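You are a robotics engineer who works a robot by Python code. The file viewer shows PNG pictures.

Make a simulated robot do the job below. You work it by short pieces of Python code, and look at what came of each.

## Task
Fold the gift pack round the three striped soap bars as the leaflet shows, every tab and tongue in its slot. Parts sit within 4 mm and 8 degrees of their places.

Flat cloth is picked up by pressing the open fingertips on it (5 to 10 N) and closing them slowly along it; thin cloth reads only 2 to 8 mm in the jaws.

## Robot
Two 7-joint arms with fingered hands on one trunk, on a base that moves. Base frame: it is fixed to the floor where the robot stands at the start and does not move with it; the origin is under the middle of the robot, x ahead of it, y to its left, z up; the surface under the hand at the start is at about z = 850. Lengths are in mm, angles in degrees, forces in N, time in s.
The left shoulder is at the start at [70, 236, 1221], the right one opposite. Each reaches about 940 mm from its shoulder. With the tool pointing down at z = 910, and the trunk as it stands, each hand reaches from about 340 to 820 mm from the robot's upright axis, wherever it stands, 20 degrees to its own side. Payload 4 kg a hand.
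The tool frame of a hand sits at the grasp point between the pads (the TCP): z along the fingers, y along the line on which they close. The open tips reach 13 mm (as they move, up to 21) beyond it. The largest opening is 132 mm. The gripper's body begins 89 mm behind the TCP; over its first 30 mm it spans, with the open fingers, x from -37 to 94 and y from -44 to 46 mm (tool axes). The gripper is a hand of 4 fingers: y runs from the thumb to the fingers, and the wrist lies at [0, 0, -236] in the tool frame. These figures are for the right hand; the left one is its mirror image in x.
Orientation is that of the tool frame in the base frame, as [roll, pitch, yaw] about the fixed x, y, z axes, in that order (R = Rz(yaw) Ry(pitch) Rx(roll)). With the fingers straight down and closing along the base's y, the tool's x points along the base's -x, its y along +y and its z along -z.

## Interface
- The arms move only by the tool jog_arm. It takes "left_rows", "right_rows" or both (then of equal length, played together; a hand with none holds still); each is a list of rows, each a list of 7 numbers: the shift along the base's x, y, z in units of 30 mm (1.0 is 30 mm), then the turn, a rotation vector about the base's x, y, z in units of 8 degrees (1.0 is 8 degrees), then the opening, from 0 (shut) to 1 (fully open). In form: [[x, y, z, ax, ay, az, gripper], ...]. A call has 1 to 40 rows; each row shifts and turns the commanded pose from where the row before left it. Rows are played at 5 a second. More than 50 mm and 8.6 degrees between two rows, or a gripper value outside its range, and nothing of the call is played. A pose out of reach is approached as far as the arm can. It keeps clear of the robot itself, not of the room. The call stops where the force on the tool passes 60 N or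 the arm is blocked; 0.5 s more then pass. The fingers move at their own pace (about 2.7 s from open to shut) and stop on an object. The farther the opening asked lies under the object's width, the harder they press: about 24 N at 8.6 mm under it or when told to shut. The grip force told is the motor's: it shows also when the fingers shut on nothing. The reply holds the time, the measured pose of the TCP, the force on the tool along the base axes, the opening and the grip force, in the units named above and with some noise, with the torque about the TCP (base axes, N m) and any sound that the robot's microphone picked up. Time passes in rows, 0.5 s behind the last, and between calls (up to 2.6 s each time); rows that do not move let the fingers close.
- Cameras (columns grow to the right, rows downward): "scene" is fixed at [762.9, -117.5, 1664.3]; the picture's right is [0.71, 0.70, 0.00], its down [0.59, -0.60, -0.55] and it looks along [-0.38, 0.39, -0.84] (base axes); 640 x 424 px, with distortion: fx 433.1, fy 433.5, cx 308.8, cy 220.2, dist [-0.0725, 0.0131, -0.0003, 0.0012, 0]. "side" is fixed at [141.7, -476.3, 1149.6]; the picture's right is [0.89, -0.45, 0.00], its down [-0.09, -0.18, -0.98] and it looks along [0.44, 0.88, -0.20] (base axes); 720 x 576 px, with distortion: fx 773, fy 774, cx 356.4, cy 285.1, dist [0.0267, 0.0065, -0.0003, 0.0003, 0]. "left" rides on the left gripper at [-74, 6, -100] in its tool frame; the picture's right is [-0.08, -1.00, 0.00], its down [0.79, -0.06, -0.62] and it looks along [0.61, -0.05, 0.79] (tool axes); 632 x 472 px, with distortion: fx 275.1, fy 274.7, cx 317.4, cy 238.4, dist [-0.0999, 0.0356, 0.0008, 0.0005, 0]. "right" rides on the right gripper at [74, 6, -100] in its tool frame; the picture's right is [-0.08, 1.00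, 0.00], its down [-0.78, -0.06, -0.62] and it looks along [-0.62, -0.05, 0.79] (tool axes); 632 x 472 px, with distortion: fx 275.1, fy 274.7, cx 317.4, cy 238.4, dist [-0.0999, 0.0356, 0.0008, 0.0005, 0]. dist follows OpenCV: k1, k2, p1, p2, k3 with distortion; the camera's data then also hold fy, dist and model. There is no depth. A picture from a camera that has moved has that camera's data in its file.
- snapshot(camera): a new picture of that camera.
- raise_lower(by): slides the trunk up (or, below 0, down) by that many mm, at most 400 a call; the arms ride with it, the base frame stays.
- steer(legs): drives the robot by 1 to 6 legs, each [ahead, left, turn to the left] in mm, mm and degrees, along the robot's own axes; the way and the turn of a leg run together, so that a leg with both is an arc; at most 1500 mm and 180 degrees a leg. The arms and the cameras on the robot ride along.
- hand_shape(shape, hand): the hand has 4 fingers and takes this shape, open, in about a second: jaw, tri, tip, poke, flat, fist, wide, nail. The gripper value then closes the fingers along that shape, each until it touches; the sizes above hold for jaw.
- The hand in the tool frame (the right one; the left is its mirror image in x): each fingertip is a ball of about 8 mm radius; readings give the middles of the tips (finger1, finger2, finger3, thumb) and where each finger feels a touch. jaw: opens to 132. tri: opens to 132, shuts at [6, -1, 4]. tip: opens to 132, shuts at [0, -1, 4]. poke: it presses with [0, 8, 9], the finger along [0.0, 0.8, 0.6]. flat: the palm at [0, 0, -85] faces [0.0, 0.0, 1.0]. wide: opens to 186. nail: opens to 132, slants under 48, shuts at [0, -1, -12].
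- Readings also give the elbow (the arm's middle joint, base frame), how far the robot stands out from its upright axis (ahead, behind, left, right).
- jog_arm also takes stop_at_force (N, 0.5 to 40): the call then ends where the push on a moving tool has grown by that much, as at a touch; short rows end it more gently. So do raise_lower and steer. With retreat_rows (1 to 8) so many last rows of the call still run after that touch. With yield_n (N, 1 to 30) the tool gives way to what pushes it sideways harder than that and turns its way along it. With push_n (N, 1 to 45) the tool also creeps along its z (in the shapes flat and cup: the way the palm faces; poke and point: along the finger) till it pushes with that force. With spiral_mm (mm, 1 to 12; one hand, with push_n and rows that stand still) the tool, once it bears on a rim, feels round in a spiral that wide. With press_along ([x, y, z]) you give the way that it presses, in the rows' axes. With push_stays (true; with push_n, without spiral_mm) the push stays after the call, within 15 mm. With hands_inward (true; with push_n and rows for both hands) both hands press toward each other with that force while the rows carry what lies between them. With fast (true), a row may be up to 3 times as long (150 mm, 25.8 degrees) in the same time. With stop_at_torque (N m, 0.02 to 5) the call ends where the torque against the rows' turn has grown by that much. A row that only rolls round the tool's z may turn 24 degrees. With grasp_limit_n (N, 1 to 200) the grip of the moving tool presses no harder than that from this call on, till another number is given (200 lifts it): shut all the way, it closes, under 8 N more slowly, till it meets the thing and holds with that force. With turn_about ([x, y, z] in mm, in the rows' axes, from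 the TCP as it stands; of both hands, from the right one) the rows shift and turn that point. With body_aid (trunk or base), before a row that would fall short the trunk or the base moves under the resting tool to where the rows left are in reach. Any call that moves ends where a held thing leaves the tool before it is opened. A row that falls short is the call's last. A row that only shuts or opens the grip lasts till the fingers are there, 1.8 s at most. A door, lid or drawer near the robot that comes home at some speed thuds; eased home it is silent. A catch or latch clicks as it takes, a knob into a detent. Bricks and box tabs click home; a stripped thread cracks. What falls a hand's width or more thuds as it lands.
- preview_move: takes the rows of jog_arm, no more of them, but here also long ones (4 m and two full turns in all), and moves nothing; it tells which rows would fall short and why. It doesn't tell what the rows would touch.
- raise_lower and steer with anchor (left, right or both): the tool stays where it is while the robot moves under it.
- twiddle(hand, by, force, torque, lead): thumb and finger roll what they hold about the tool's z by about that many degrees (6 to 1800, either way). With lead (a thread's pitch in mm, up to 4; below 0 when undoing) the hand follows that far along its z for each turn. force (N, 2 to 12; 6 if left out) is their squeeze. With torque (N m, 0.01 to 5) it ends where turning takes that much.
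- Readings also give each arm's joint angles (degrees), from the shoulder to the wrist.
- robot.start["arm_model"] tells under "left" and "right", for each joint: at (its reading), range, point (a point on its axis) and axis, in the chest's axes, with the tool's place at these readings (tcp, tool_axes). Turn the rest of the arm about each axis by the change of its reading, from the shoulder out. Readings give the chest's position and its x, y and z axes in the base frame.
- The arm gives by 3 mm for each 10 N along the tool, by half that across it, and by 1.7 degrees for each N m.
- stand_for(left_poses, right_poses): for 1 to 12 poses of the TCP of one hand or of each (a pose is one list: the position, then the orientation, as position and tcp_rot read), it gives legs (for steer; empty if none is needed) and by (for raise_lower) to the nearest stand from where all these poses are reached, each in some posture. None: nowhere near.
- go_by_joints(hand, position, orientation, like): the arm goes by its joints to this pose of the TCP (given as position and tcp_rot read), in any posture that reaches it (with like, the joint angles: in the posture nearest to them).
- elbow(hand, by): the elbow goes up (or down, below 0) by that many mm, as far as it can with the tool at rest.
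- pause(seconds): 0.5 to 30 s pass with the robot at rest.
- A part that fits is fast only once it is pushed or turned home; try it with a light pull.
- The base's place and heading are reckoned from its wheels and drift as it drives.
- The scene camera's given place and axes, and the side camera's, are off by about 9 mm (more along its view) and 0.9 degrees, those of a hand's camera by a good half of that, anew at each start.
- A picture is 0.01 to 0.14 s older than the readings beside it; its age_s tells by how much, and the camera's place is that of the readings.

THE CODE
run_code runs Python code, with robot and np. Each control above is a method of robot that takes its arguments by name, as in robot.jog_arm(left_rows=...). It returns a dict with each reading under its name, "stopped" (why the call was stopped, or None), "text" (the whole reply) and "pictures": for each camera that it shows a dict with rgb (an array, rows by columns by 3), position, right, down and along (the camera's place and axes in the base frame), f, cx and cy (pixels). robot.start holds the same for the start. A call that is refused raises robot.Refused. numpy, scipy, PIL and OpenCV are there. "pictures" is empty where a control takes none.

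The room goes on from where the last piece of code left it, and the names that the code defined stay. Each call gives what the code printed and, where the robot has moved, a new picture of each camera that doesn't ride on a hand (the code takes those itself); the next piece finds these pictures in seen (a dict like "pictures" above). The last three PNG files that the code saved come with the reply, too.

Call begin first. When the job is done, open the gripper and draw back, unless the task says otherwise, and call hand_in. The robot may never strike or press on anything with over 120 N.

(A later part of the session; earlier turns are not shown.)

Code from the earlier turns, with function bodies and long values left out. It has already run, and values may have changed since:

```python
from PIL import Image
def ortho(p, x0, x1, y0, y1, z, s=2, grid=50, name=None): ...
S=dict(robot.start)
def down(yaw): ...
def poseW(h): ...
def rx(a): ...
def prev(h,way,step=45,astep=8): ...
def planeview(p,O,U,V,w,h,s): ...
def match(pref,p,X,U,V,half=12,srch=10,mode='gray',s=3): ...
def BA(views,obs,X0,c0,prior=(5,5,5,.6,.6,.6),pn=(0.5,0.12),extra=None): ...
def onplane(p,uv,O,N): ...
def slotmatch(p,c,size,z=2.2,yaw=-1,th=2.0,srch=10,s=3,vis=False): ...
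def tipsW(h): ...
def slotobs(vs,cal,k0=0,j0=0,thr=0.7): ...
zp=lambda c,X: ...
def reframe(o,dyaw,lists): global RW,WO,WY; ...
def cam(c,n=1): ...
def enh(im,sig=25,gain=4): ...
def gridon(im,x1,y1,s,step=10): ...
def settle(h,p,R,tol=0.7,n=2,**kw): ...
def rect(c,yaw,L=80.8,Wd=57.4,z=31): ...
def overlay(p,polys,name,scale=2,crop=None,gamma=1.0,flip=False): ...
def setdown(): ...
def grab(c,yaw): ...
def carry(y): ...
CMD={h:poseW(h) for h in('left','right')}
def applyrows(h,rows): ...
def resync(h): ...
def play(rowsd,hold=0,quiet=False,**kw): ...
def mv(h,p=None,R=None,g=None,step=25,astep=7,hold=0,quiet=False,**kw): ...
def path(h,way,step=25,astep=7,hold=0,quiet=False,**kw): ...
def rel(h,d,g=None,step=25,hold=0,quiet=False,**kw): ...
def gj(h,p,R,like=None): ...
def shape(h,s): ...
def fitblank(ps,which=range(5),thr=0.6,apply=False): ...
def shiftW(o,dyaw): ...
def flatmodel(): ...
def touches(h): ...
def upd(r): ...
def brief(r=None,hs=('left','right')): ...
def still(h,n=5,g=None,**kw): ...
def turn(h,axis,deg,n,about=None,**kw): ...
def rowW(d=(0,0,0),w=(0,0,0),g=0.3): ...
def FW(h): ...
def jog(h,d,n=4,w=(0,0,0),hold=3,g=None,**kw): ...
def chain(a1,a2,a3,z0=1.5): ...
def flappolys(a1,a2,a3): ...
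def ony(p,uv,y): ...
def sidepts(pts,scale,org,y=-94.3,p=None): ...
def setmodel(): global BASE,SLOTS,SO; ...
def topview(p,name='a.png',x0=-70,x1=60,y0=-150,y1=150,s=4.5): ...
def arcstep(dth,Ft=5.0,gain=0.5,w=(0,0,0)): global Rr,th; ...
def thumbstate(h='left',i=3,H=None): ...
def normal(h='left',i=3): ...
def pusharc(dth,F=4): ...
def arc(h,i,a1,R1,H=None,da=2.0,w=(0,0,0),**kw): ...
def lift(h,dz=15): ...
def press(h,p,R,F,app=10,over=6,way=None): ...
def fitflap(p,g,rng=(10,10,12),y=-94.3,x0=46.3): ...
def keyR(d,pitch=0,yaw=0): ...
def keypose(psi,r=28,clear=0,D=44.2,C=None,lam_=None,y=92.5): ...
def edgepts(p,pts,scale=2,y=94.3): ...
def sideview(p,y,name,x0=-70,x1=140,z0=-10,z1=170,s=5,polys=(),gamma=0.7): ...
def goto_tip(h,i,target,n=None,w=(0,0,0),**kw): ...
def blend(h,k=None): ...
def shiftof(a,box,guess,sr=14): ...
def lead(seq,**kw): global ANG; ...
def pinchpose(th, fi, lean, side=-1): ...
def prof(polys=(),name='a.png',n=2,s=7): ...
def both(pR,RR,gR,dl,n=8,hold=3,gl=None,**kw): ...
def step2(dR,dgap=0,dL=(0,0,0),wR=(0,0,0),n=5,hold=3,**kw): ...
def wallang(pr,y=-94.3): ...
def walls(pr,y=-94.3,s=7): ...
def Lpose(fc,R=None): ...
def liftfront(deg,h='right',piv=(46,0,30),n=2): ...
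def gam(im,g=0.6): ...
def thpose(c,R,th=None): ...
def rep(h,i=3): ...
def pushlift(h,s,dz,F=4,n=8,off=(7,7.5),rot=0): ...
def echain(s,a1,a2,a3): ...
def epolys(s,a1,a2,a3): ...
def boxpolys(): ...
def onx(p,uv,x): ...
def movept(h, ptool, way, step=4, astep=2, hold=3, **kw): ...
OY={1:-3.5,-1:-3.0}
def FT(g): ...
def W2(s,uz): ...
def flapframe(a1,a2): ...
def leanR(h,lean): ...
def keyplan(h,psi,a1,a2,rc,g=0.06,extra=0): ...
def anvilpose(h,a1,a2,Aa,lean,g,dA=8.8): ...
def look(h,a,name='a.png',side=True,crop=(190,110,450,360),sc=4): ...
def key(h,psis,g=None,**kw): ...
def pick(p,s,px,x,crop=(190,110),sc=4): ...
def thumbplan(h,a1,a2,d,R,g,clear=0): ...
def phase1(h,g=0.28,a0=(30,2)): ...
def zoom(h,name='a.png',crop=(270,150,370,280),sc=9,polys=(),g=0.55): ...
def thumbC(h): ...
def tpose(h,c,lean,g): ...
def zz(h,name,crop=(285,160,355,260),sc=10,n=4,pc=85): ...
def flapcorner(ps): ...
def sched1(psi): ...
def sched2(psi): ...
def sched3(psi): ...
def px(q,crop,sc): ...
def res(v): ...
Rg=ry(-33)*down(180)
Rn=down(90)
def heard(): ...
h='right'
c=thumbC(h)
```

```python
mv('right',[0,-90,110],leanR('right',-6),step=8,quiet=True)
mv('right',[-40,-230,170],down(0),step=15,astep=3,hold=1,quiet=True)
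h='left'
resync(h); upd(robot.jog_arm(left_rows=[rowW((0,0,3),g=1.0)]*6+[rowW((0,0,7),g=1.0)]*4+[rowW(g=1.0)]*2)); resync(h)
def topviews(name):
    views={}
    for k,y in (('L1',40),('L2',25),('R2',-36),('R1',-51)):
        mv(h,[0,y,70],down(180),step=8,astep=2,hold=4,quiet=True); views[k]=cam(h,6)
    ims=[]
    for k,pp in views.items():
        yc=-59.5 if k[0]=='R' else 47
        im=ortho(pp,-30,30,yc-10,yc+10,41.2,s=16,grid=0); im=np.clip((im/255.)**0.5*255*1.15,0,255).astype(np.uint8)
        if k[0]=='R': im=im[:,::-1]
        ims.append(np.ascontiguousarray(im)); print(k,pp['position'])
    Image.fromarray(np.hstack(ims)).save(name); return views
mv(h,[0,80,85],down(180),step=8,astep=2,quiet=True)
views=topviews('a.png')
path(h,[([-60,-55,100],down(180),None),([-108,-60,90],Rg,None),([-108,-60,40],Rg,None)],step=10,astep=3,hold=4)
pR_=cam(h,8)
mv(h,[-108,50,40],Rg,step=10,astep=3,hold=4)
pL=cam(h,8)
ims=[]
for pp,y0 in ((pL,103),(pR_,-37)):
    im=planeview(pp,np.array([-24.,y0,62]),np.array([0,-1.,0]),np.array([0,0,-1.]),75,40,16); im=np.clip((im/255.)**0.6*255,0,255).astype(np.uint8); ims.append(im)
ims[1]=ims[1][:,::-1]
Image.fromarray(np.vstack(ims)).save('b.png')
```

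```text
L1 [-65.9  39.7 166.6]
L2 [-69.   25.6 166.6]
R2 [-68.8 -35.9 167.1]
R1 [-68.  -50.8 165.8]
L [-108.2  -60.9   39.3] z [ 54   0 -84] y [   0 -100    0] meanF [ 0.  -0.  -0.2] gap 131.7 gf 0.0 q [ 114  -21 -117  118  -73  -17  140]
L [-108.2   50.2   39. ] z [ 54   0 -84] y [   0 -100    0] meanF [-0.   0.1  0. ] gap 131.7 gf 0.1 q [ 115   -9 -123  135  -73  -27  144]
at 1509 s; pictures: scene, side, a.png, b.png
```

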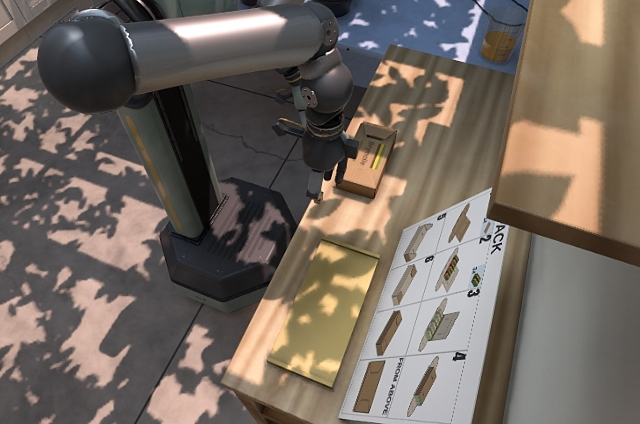

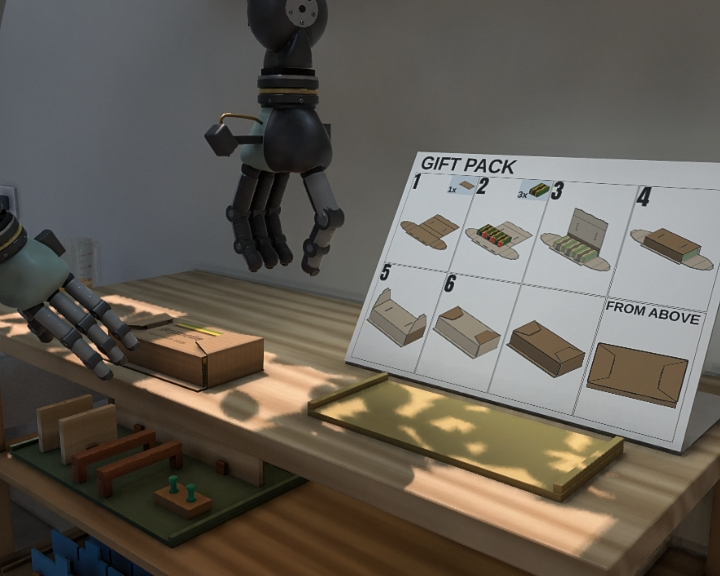

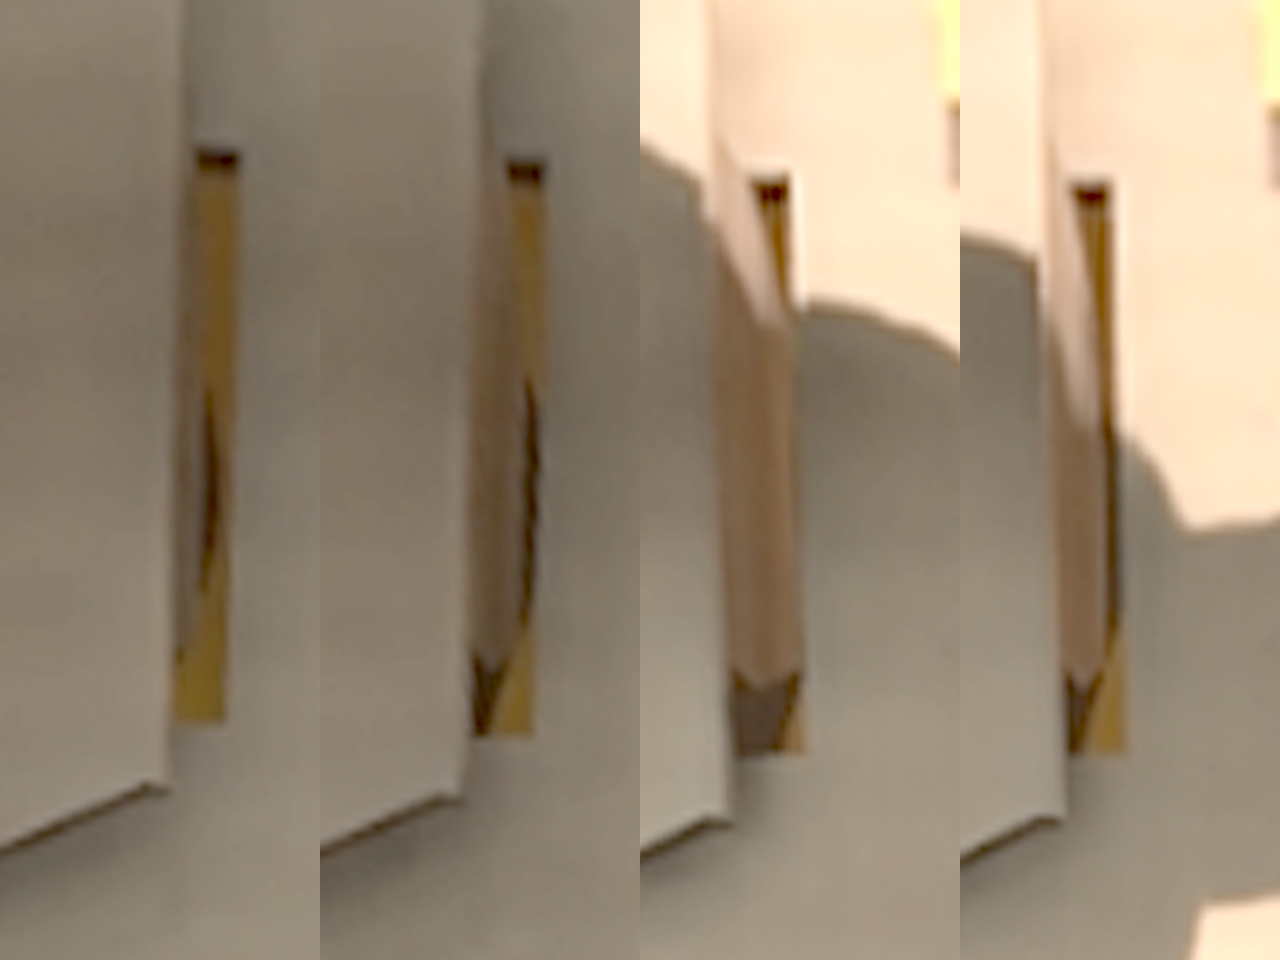

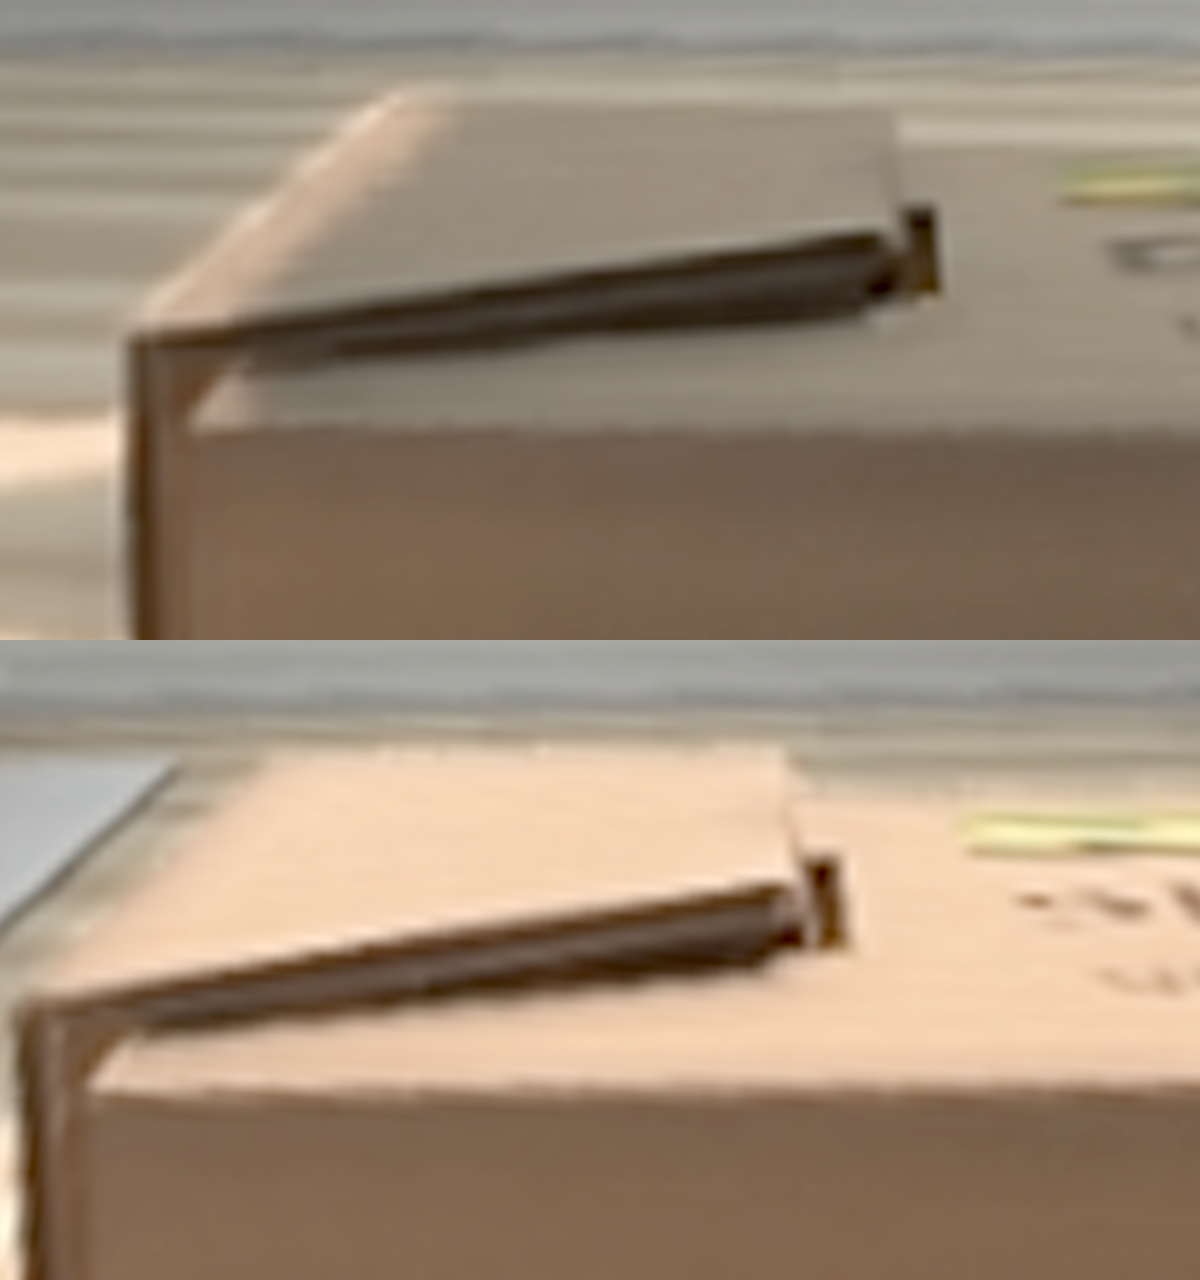

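```python
h='left'
path(h,[([-108,50,95],Rg,None),([-60,80,100],down(180),None),([-2,92,75],down(180),None)],step=10,astep=3,hold=1,quiet=True)
press(h,[-3,92,48],down(180),18)
h='right'
shape(h,'nail'); resync(h)
path(h,[([-30,-170,150],down(45),0.40),([-10,-100,110],Rn,0.40),([1,-66,80],Rn,None),([1,-66,64],Rn,None)],step=10,astep=6,hold=5)
print(S['right_fingertips'],S['right_finger_gap'])
p=cam(h,4); im=ortho(p,-60,60,-115,-40,46,s=9,grid=10,name='a.png')
ps=cam('side',4); overlay(ps,epolys(-1,87.5,89,85)[:2],'b.png',8,crop=(150,290,290,400),gamma=0.6); print(flapcorner(ps))
```

```text
L [-3.7 93.  48.1] z [   0   -4 -100] y [   0 -100    4] meanF [-1.5  3.2 14.5] gap 131.6 gf 0.0 q [ 113   19 -125  104  -56   15   86]
    touch tool [[-22.6, 74.1, 10.6], [0.1, 74.3, 10.4], [22.6, 73.6, 10.4], None] W [[-26.4, 18.5, 40.7], [-3.7, 18.3, 41.0], [18.8, 19.0, 41.0], None]
R [  1.3 -65.6  65.1] z [   0    0 -100] y [-100    0    0] meanF [ 0.1 -0.1 -0. ] gap 52.6 gf 0.1 q [ 116   15 -126  102  -56   19   -8]
[[22.8, 101.9, -11.7], [-0.2, 33.5, -7.4], [-22.8, 102.7, -11.8], [-0.7, -36.3, -10.2]] 52.6
[343.4 345.8 348.1]
at 1527 s; pictures: scene, side, a.png, b.png
```

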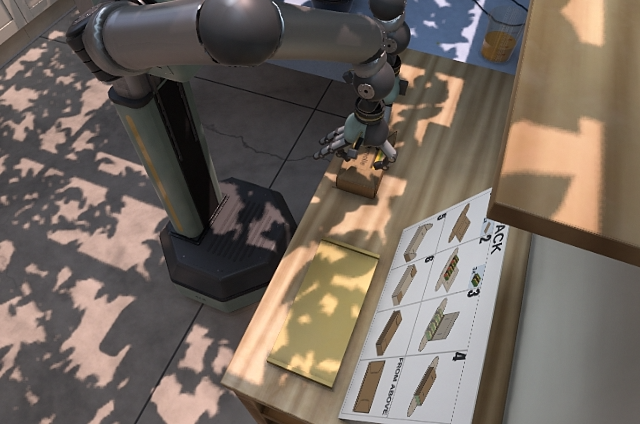

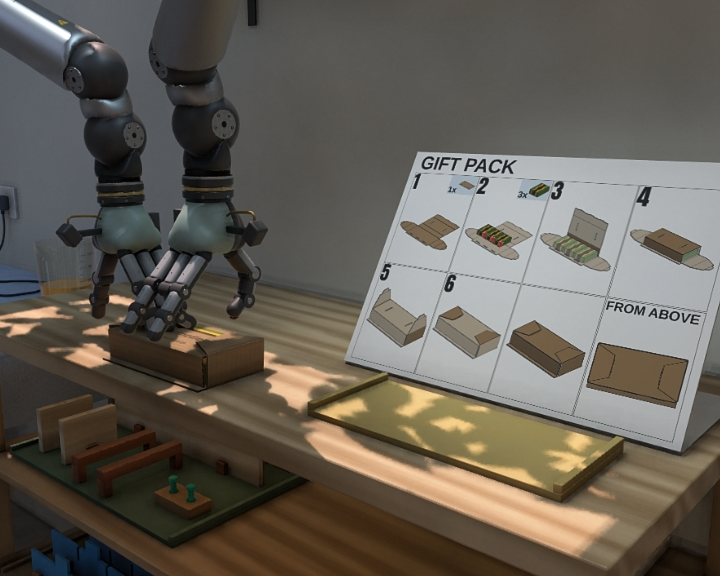

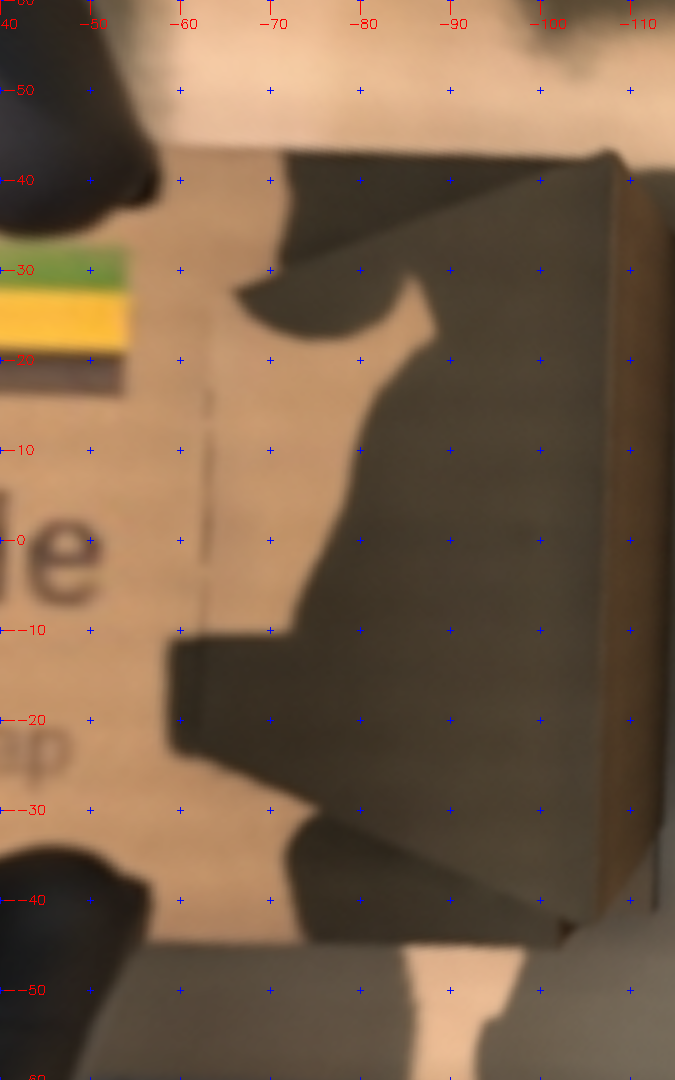

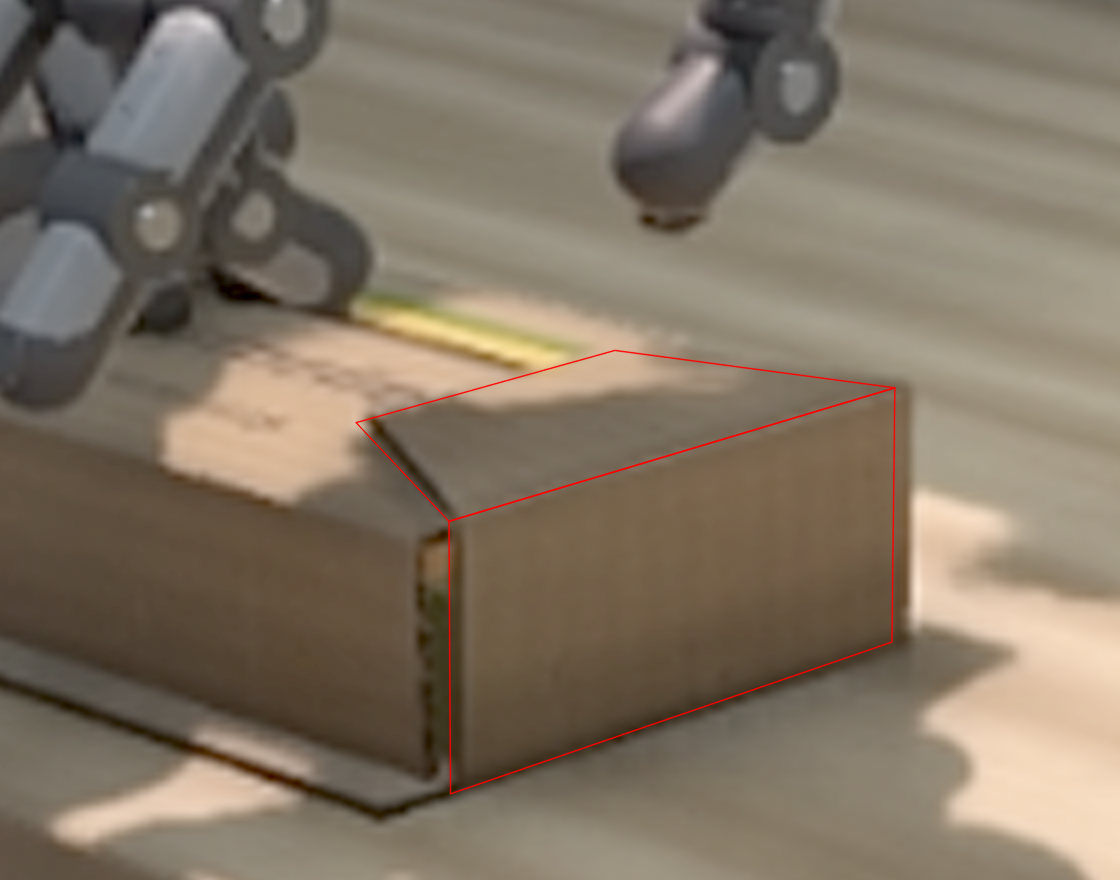

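```python
OY[-1]=-6.7
mv(h,[1.8,-66.3,54],Rn,step=3,hold=3,quiet=True)
r=rel(h,(0,0,-17),step=1.0,stop_at_force=4,quiet=True)
still(h,10,push_n=6); print(tipsW(h)[[1,3]].round(1))
still(h,8,g=0.26,push_n=6,grasp_limit_n=10); print(tipsW(h)[[1,3]].round(1))
still(h,8,push_n=2); print(tipsW(h)[[1,3]].round(1))
for i in range(5):
    jog(h,(0,0,1.5),n=2,hold=3,quiet=True); print(i,poseW(h)[0].round(1),FW(h).round(1),S['right_finger_gap'],S['right_gripper_force'],heard(),S['_last']['stopped'])
    if FW(h)[2]<-6 or S['_last']['stopped']: break
print(S['_last'].get('right_touch'))
p=cam(h,3); overlay(p,[],'a.png',4,crop=(190,110,450,330),gamma=0.8)
overlay(cam('side',3),epolys(-1,87.5,80,85)[:2],'b.png',8,crop=(150,290,290,400),gamma=0.6)
```

```text
R [  2.2 -64.8  41.9] z [   0    0 -100] y [-100    0    0] meanF [-0.4 -0.3  5.2] gap 52.8 gf 0.0 q [ 114   14 -128  101  -54   17   -8]
    touch tool [None, [-0.4, 30.8, 1.1], None, [0.7, -31.9, 2.1]] W [None, [-28.6, -64.4, 40.7], None, [34.1, -65.6, 39.9]]
[[-31.4 -64.9  48.3]
 [ 37.9 -64.8  51.1]]
R [  1.4 -65.6  38.9] z [   0    0 -100] y [-100    0    0] meanF [-0.4  1.   4.8] gap 50.1 gf 5.0 q [ 114   14 -128  101  -54   17   -8]
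    touch tool [None, [2.4, 27.4, -6.2], None, [1.6, -27.8, -5.0]] W [None, [-26.0, -68.0, 45.0], None, [29.2, -67.2, 43.9]]
[[-30.3 -65.4  49.1]
 [ 35.3 -66.3  50.1]]
R [  0.4 -66.   40.6] z [   0    0 -100] y [-100    0    0] meanF [-0.3  1.5  2.5] gap 50.1 gf 5.2 q [ 114   14 -128  101  -55   17   -8]
    touch tool [None, [1.6, 26.7, -6.4], None, [2.2, -27.8, -5.3]] W [None, [-26.3, -67.5, 47.0], None, [28.2, -68.2, 45.9]]
[[-31.3 -65.7  51. ]
 [ 34.3 -66.7  51.6]]
0 [  0.1 -66.8  41.9] [-1.   1.2  0.8] 49.7 4.9 [] None
1 [  0.3 -66.9  42. ] [-1.2  2.6 -1.4] 49.7 5.2 [] None
2 [  0.3 -67.1  42.4] [-1.2  2.3 -3.2] 49.9 5.0 [] None
3 [  1.3 -67.7  44.6] [-0.5 -0.2  0.3] 50.0 5.4 [] None
4 [  1.3 -68.   47.1] [-1.2 -0.5 -0.1] 50.0 5.2 [] None
[None, [2.6, 27.0, -3.6], None, [4.0, -28.6, -4.2]]
at 1545 s; pictures: scene, side, a.png, b.png
```

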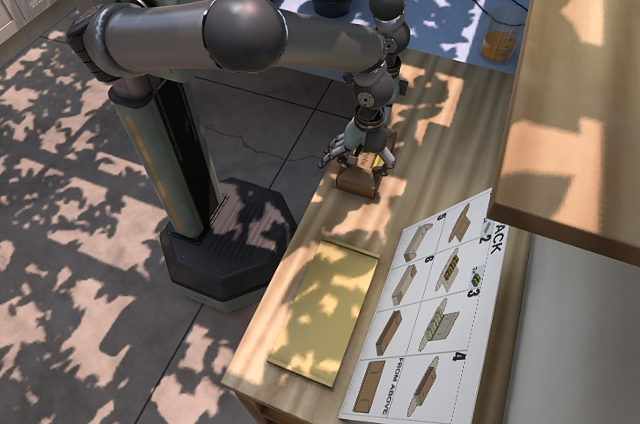

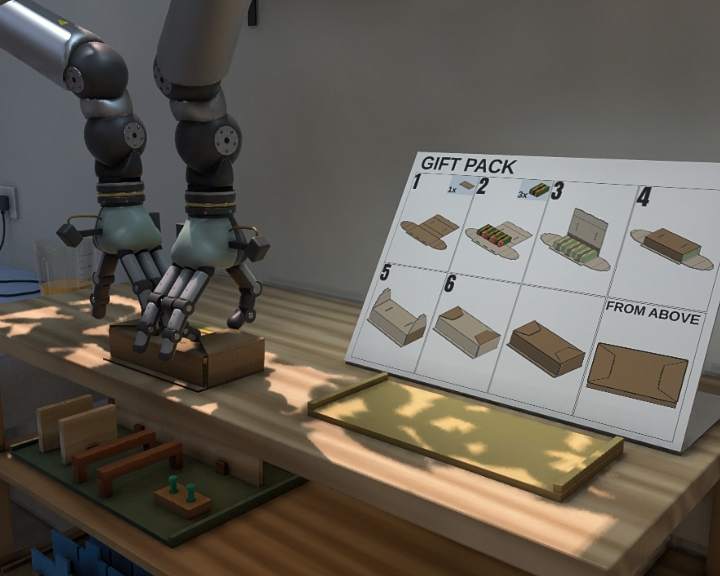

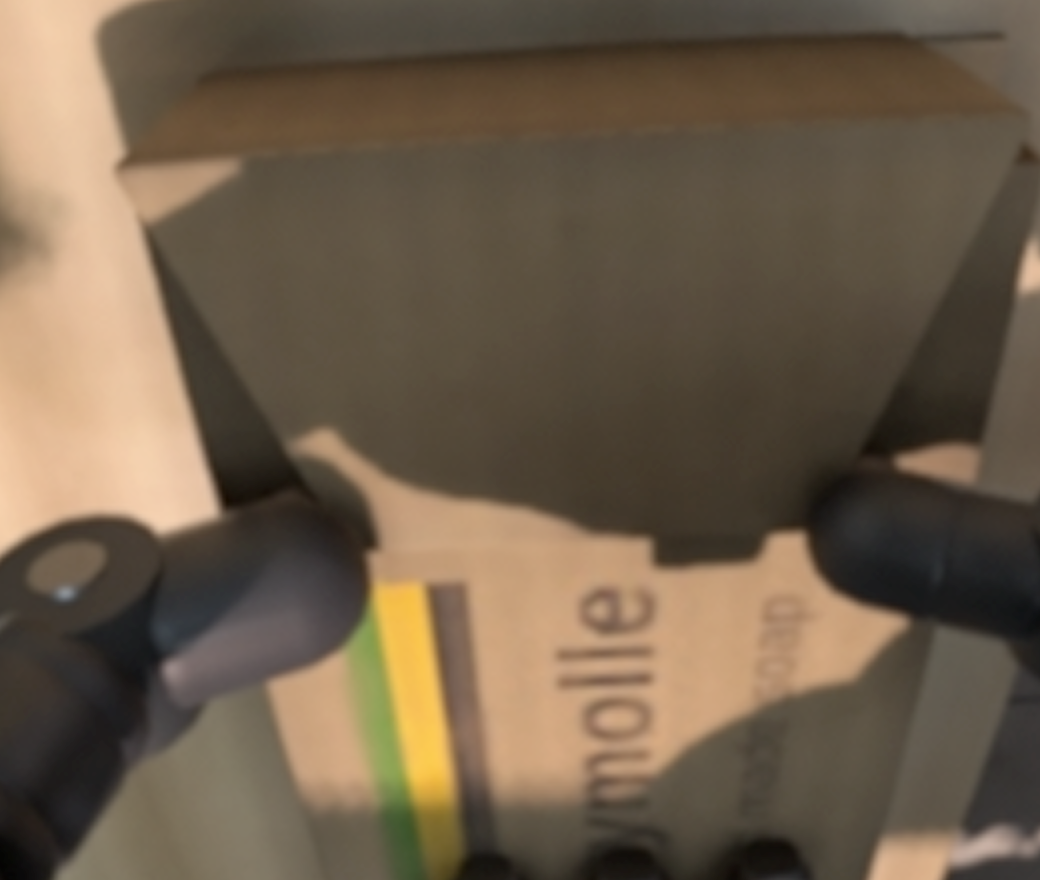

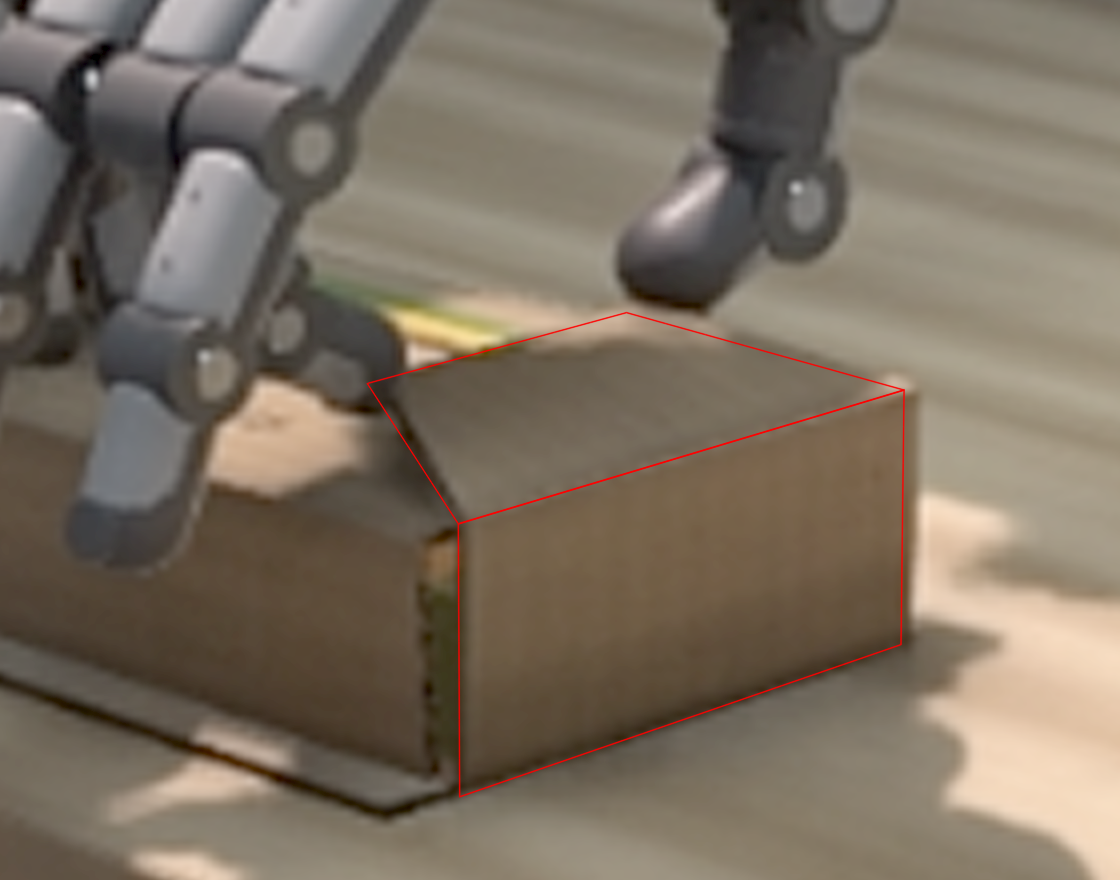

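```python
QT=np.array([3.3,0,-3.9]); DQ=36.0
def ik2(u,z,L1=41.7,L2=41.3):
    v=np.array([u-96.3,z-1.5]); D=np.linalg.norm(v); a2=np.degrees(np.arccos((D*D-L1*L1-L2*L2)/(2*L1*L2)))
    a1=np.degrees(np.arctan2(v[1],v[0])-np.arctan2(L2*np.sin(np.radians(a2)),L1+L2*np.cos(np.radians(a2)))); return a1,a2
QOFF=np.zeros(3); XQ=1.2
def npose(u,z):
    a1,a2=ik2(u,z); H2,H3,ea,eb=flapframe(a1,a2); Q=W2(-1,H2+DQ*ea+0.3*eb); Q[0]=XQ
    R=rx(0.8*(172-a1-a2))*Rn
    return Q+QOFF-R.apply(QT),R,None
out1=[(60,56),(62,59),(72,60),(82,60),(92,60),(102,60),(110,58)]
out2=[(111,52),(111,46),(110.5,41)]
for q in [(59.4,52.4)]+out1+out2+[(105,46.5),(100,48),(94.6,50)]:
    a=ik2(*q); pp,R,_=npose(*q); print(q,np.round(a,1),round(sum(a),1),pp.round(1),'bracket',(pp+R.apply([94,0,-89])).round(0))
print(CMD[h][0],poseW(h)[0])
prev(h,[npose(*q) for q in out1+out2])
```

```text
(59.4, 52.4) [85.4 81.5] 166.9 [  1.2 -67.8  47.8] bracket [   1. -168.  130.]
(60, 56) [86.  75.8] 161.8 [  1.2 -68.   51.2] bracket [   1. -174.  126.]
(62, 59) [84.8 72.5] 157.2 [  1.2 -69.7  54.1] bracket [   1. -180.  122.]
(72, 60) [72.5 80.5] 153.0 [  1.2 -79.4  55. ] bracket [   1. -193.  116.]
(82, 60) [60.5 87. ] 147.5 [  1.2 -88.9  54.8] bracket [   1. -207.  107.]
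(92, 60) [49.4 90.1] 139.5 [  1.2 -98.3  54.7] bracket [   1. -222.   94.]
(102, 60) [39.8 89.8] 129.6 [   1.2 -107.4   54.7] bracket [   1. -235.   76.]
(110, 58) [31.1 91.1] 122.2 [   1.2 -114.7   52.8] bracket [   1. -244.   61.]
(111, 52) [ 23.4 101.4] 124.8 [   1.2 -116.    46.8] bracket [   1. -245.   60.]
(111, 46) [ 16.5 111.2] 127.7 [   1.2 -116.2   40.7] bracket [   1. -244.   59.]
(110.5, 41) [ 11.1 119.2] 130.3 [   1.2 -116.    35.7] bracket [   1. -243.   58.]
(105, 46.5) [ 23. 113.] 136.0 [   1.2 -110.9   41.2] bracket [   1. -236.   74.]
(100, 48) [ 30.1 111.6] 141.7 [   1.2 -106.4   42.7] bracket [   1. -229.   85.]
(94.6, 50) [ 38.2 108.4] 146.6 [   1.2 -101.4   44.8] bracket [   1. -220.   96.]
[  0.4 -66.   48.1] [  1.3 -68.   47.1]
PREVIEW 11 rows: every row is in reach
right fingertips at the last pose, as now bent (base frame): [[347.0, 306.0, 877.0], [394.0, 345.0, 895.0], [331.0, 341.0, 902.0], [453.0, 371.0, 896.0]]
at 1545 s; pictures: scene, side
```

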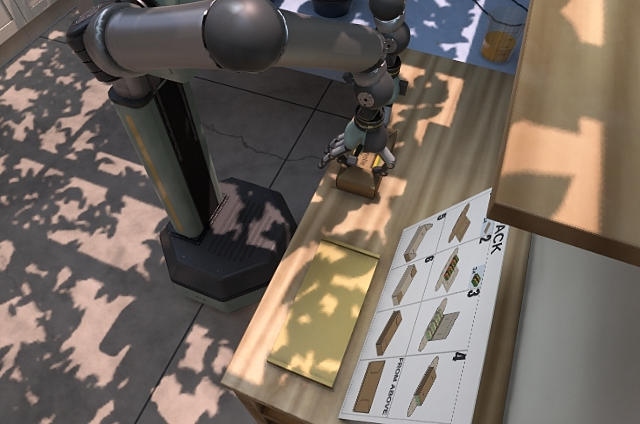

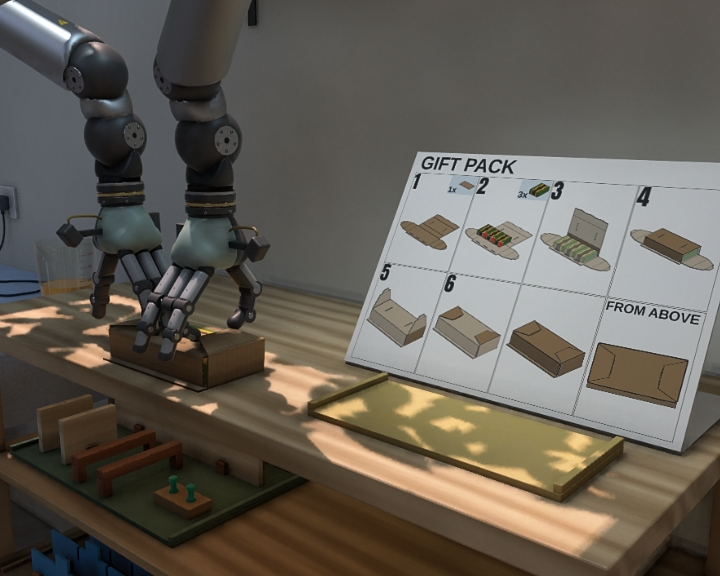

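```python
def sidechk(q,name='b.png',psi=85):
    a=ik2(*q); ps=cam('side',4); overlay(ps,epolys(-1,a[0],a[1],psi),name,9,crop=(175,295,300,400),gamma=0.6); return ps
path(h,[npose(*q) for q in out1[:4]],step=2,astep=2,hold=2)
path(h,[npose(*q) for q in out1[4:]],step=2,astep=2,hold=4)
sidechk(out1[-1]); overlay(cam(h,3),[],'a.png',3,crop=(160,40,480,330),gamma=0.8)
```

```text
R [  0.9 -90.2  53.3] z [  0  34 -94] y [-100    0    0] meanF [-2.4  0.8  1.5] gap 50.0 gf 5.1 q [ 111   35 -125  106  -45   18  -19]
    touch tool [None, [1.6, 28.0, -3.4], None, [2.8, -27.5, -3.7]] W [None, [-27.1, -92.8, 56.0], None, [28.4, -94.1, 55.8]]
R [   3.2 -116.    52.2] z [  0  64 -77] y [-100    0    0] meanF [-2.9  0.7  2.3] gap 49.7 gf 5.6 q [ 104   51 -124  105  -32   27  -31]
    touch tool [None, [3.1, 28.5, -4.0], None, [2.8, -26.4, -4.8]] W [None, [-25.3, -121.0, 53.2], None, [29.6, -121.2, 54.2]]
at 1553 s; pictures: scene, side, b.png, a.png
```

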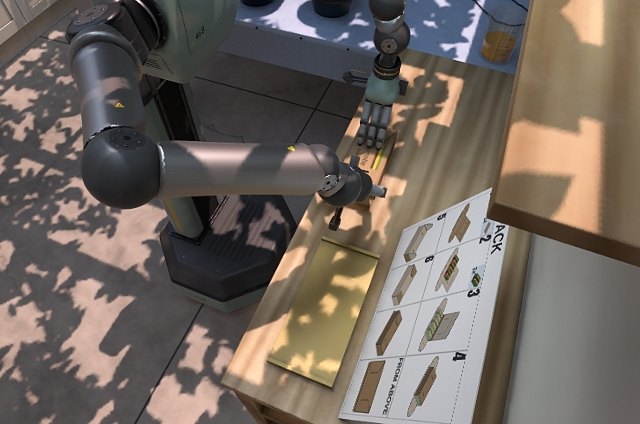

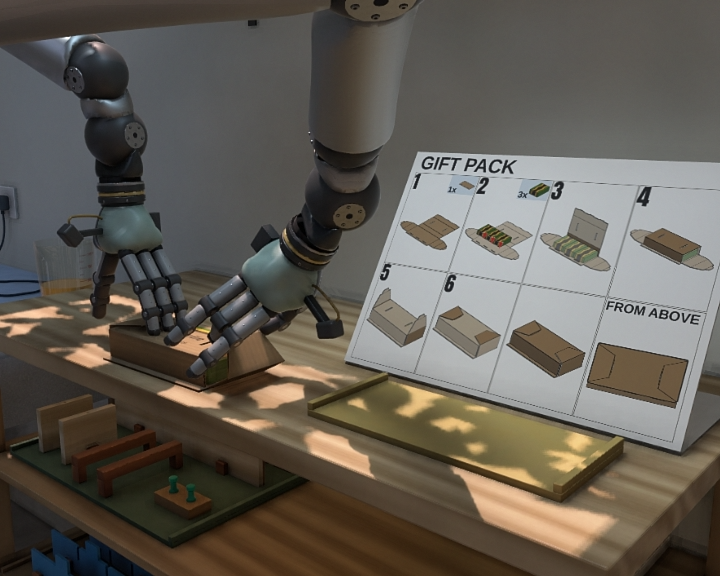

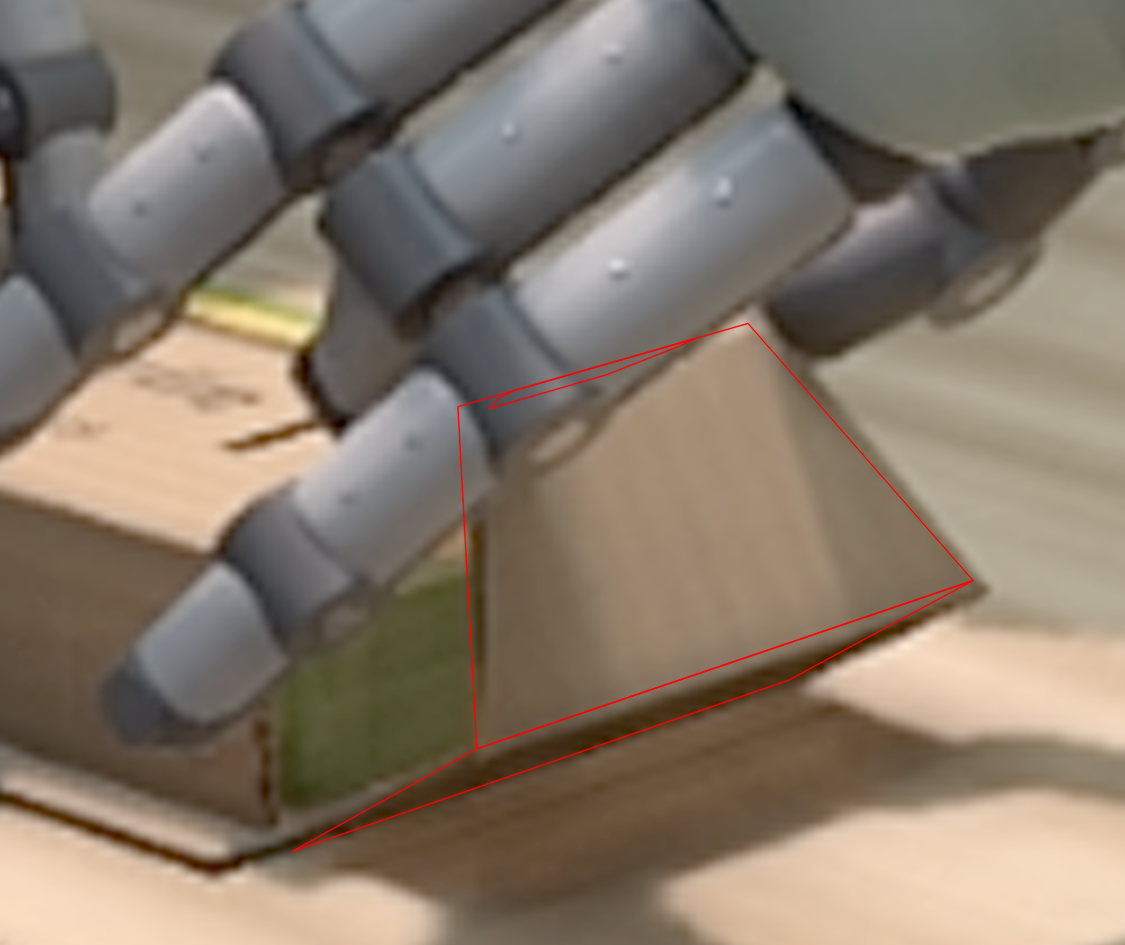

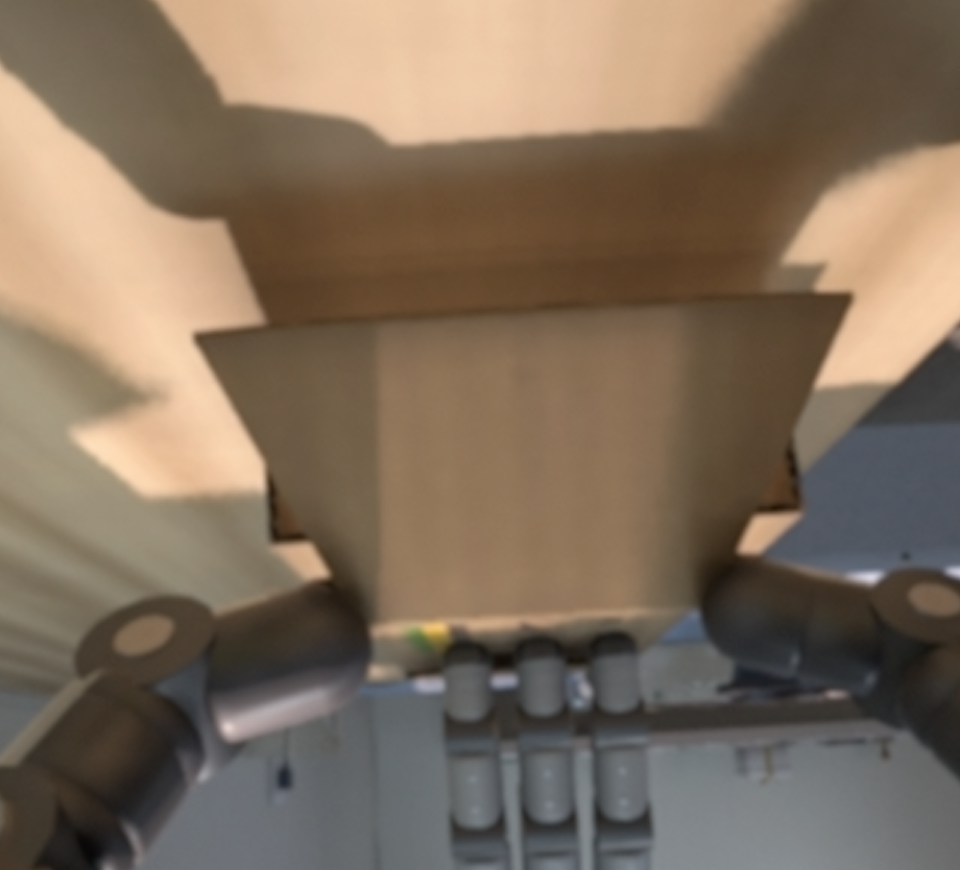

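```python
XQ=0.0
path(h,[npose(*q) for q in out2],step=1.5,astep=2,hold=4)
sidechk(out2[-1]); overlay(cam(h,3),[],'a.png',3,crop=(160,40,480,330),gamma=0.8)
```

```text
R [   2.  -117.6   35.9] z [  1  55 -83] y [-100    0    0] meanF [-0.7  0.3  2.6] gap 49.6 gf 5.4 q [ 105   47 -125  105  -35   22  -30]
    touch tool [None, [1.7, 28.2, -5.0], None, [2.5, -26.1, -6.0]] W [None, [-26.2, -121.6, 39.0], None, [28.1, -123.1, 39.6]]
at 1557 s; pictures: scene, side, b.png, a.png
```

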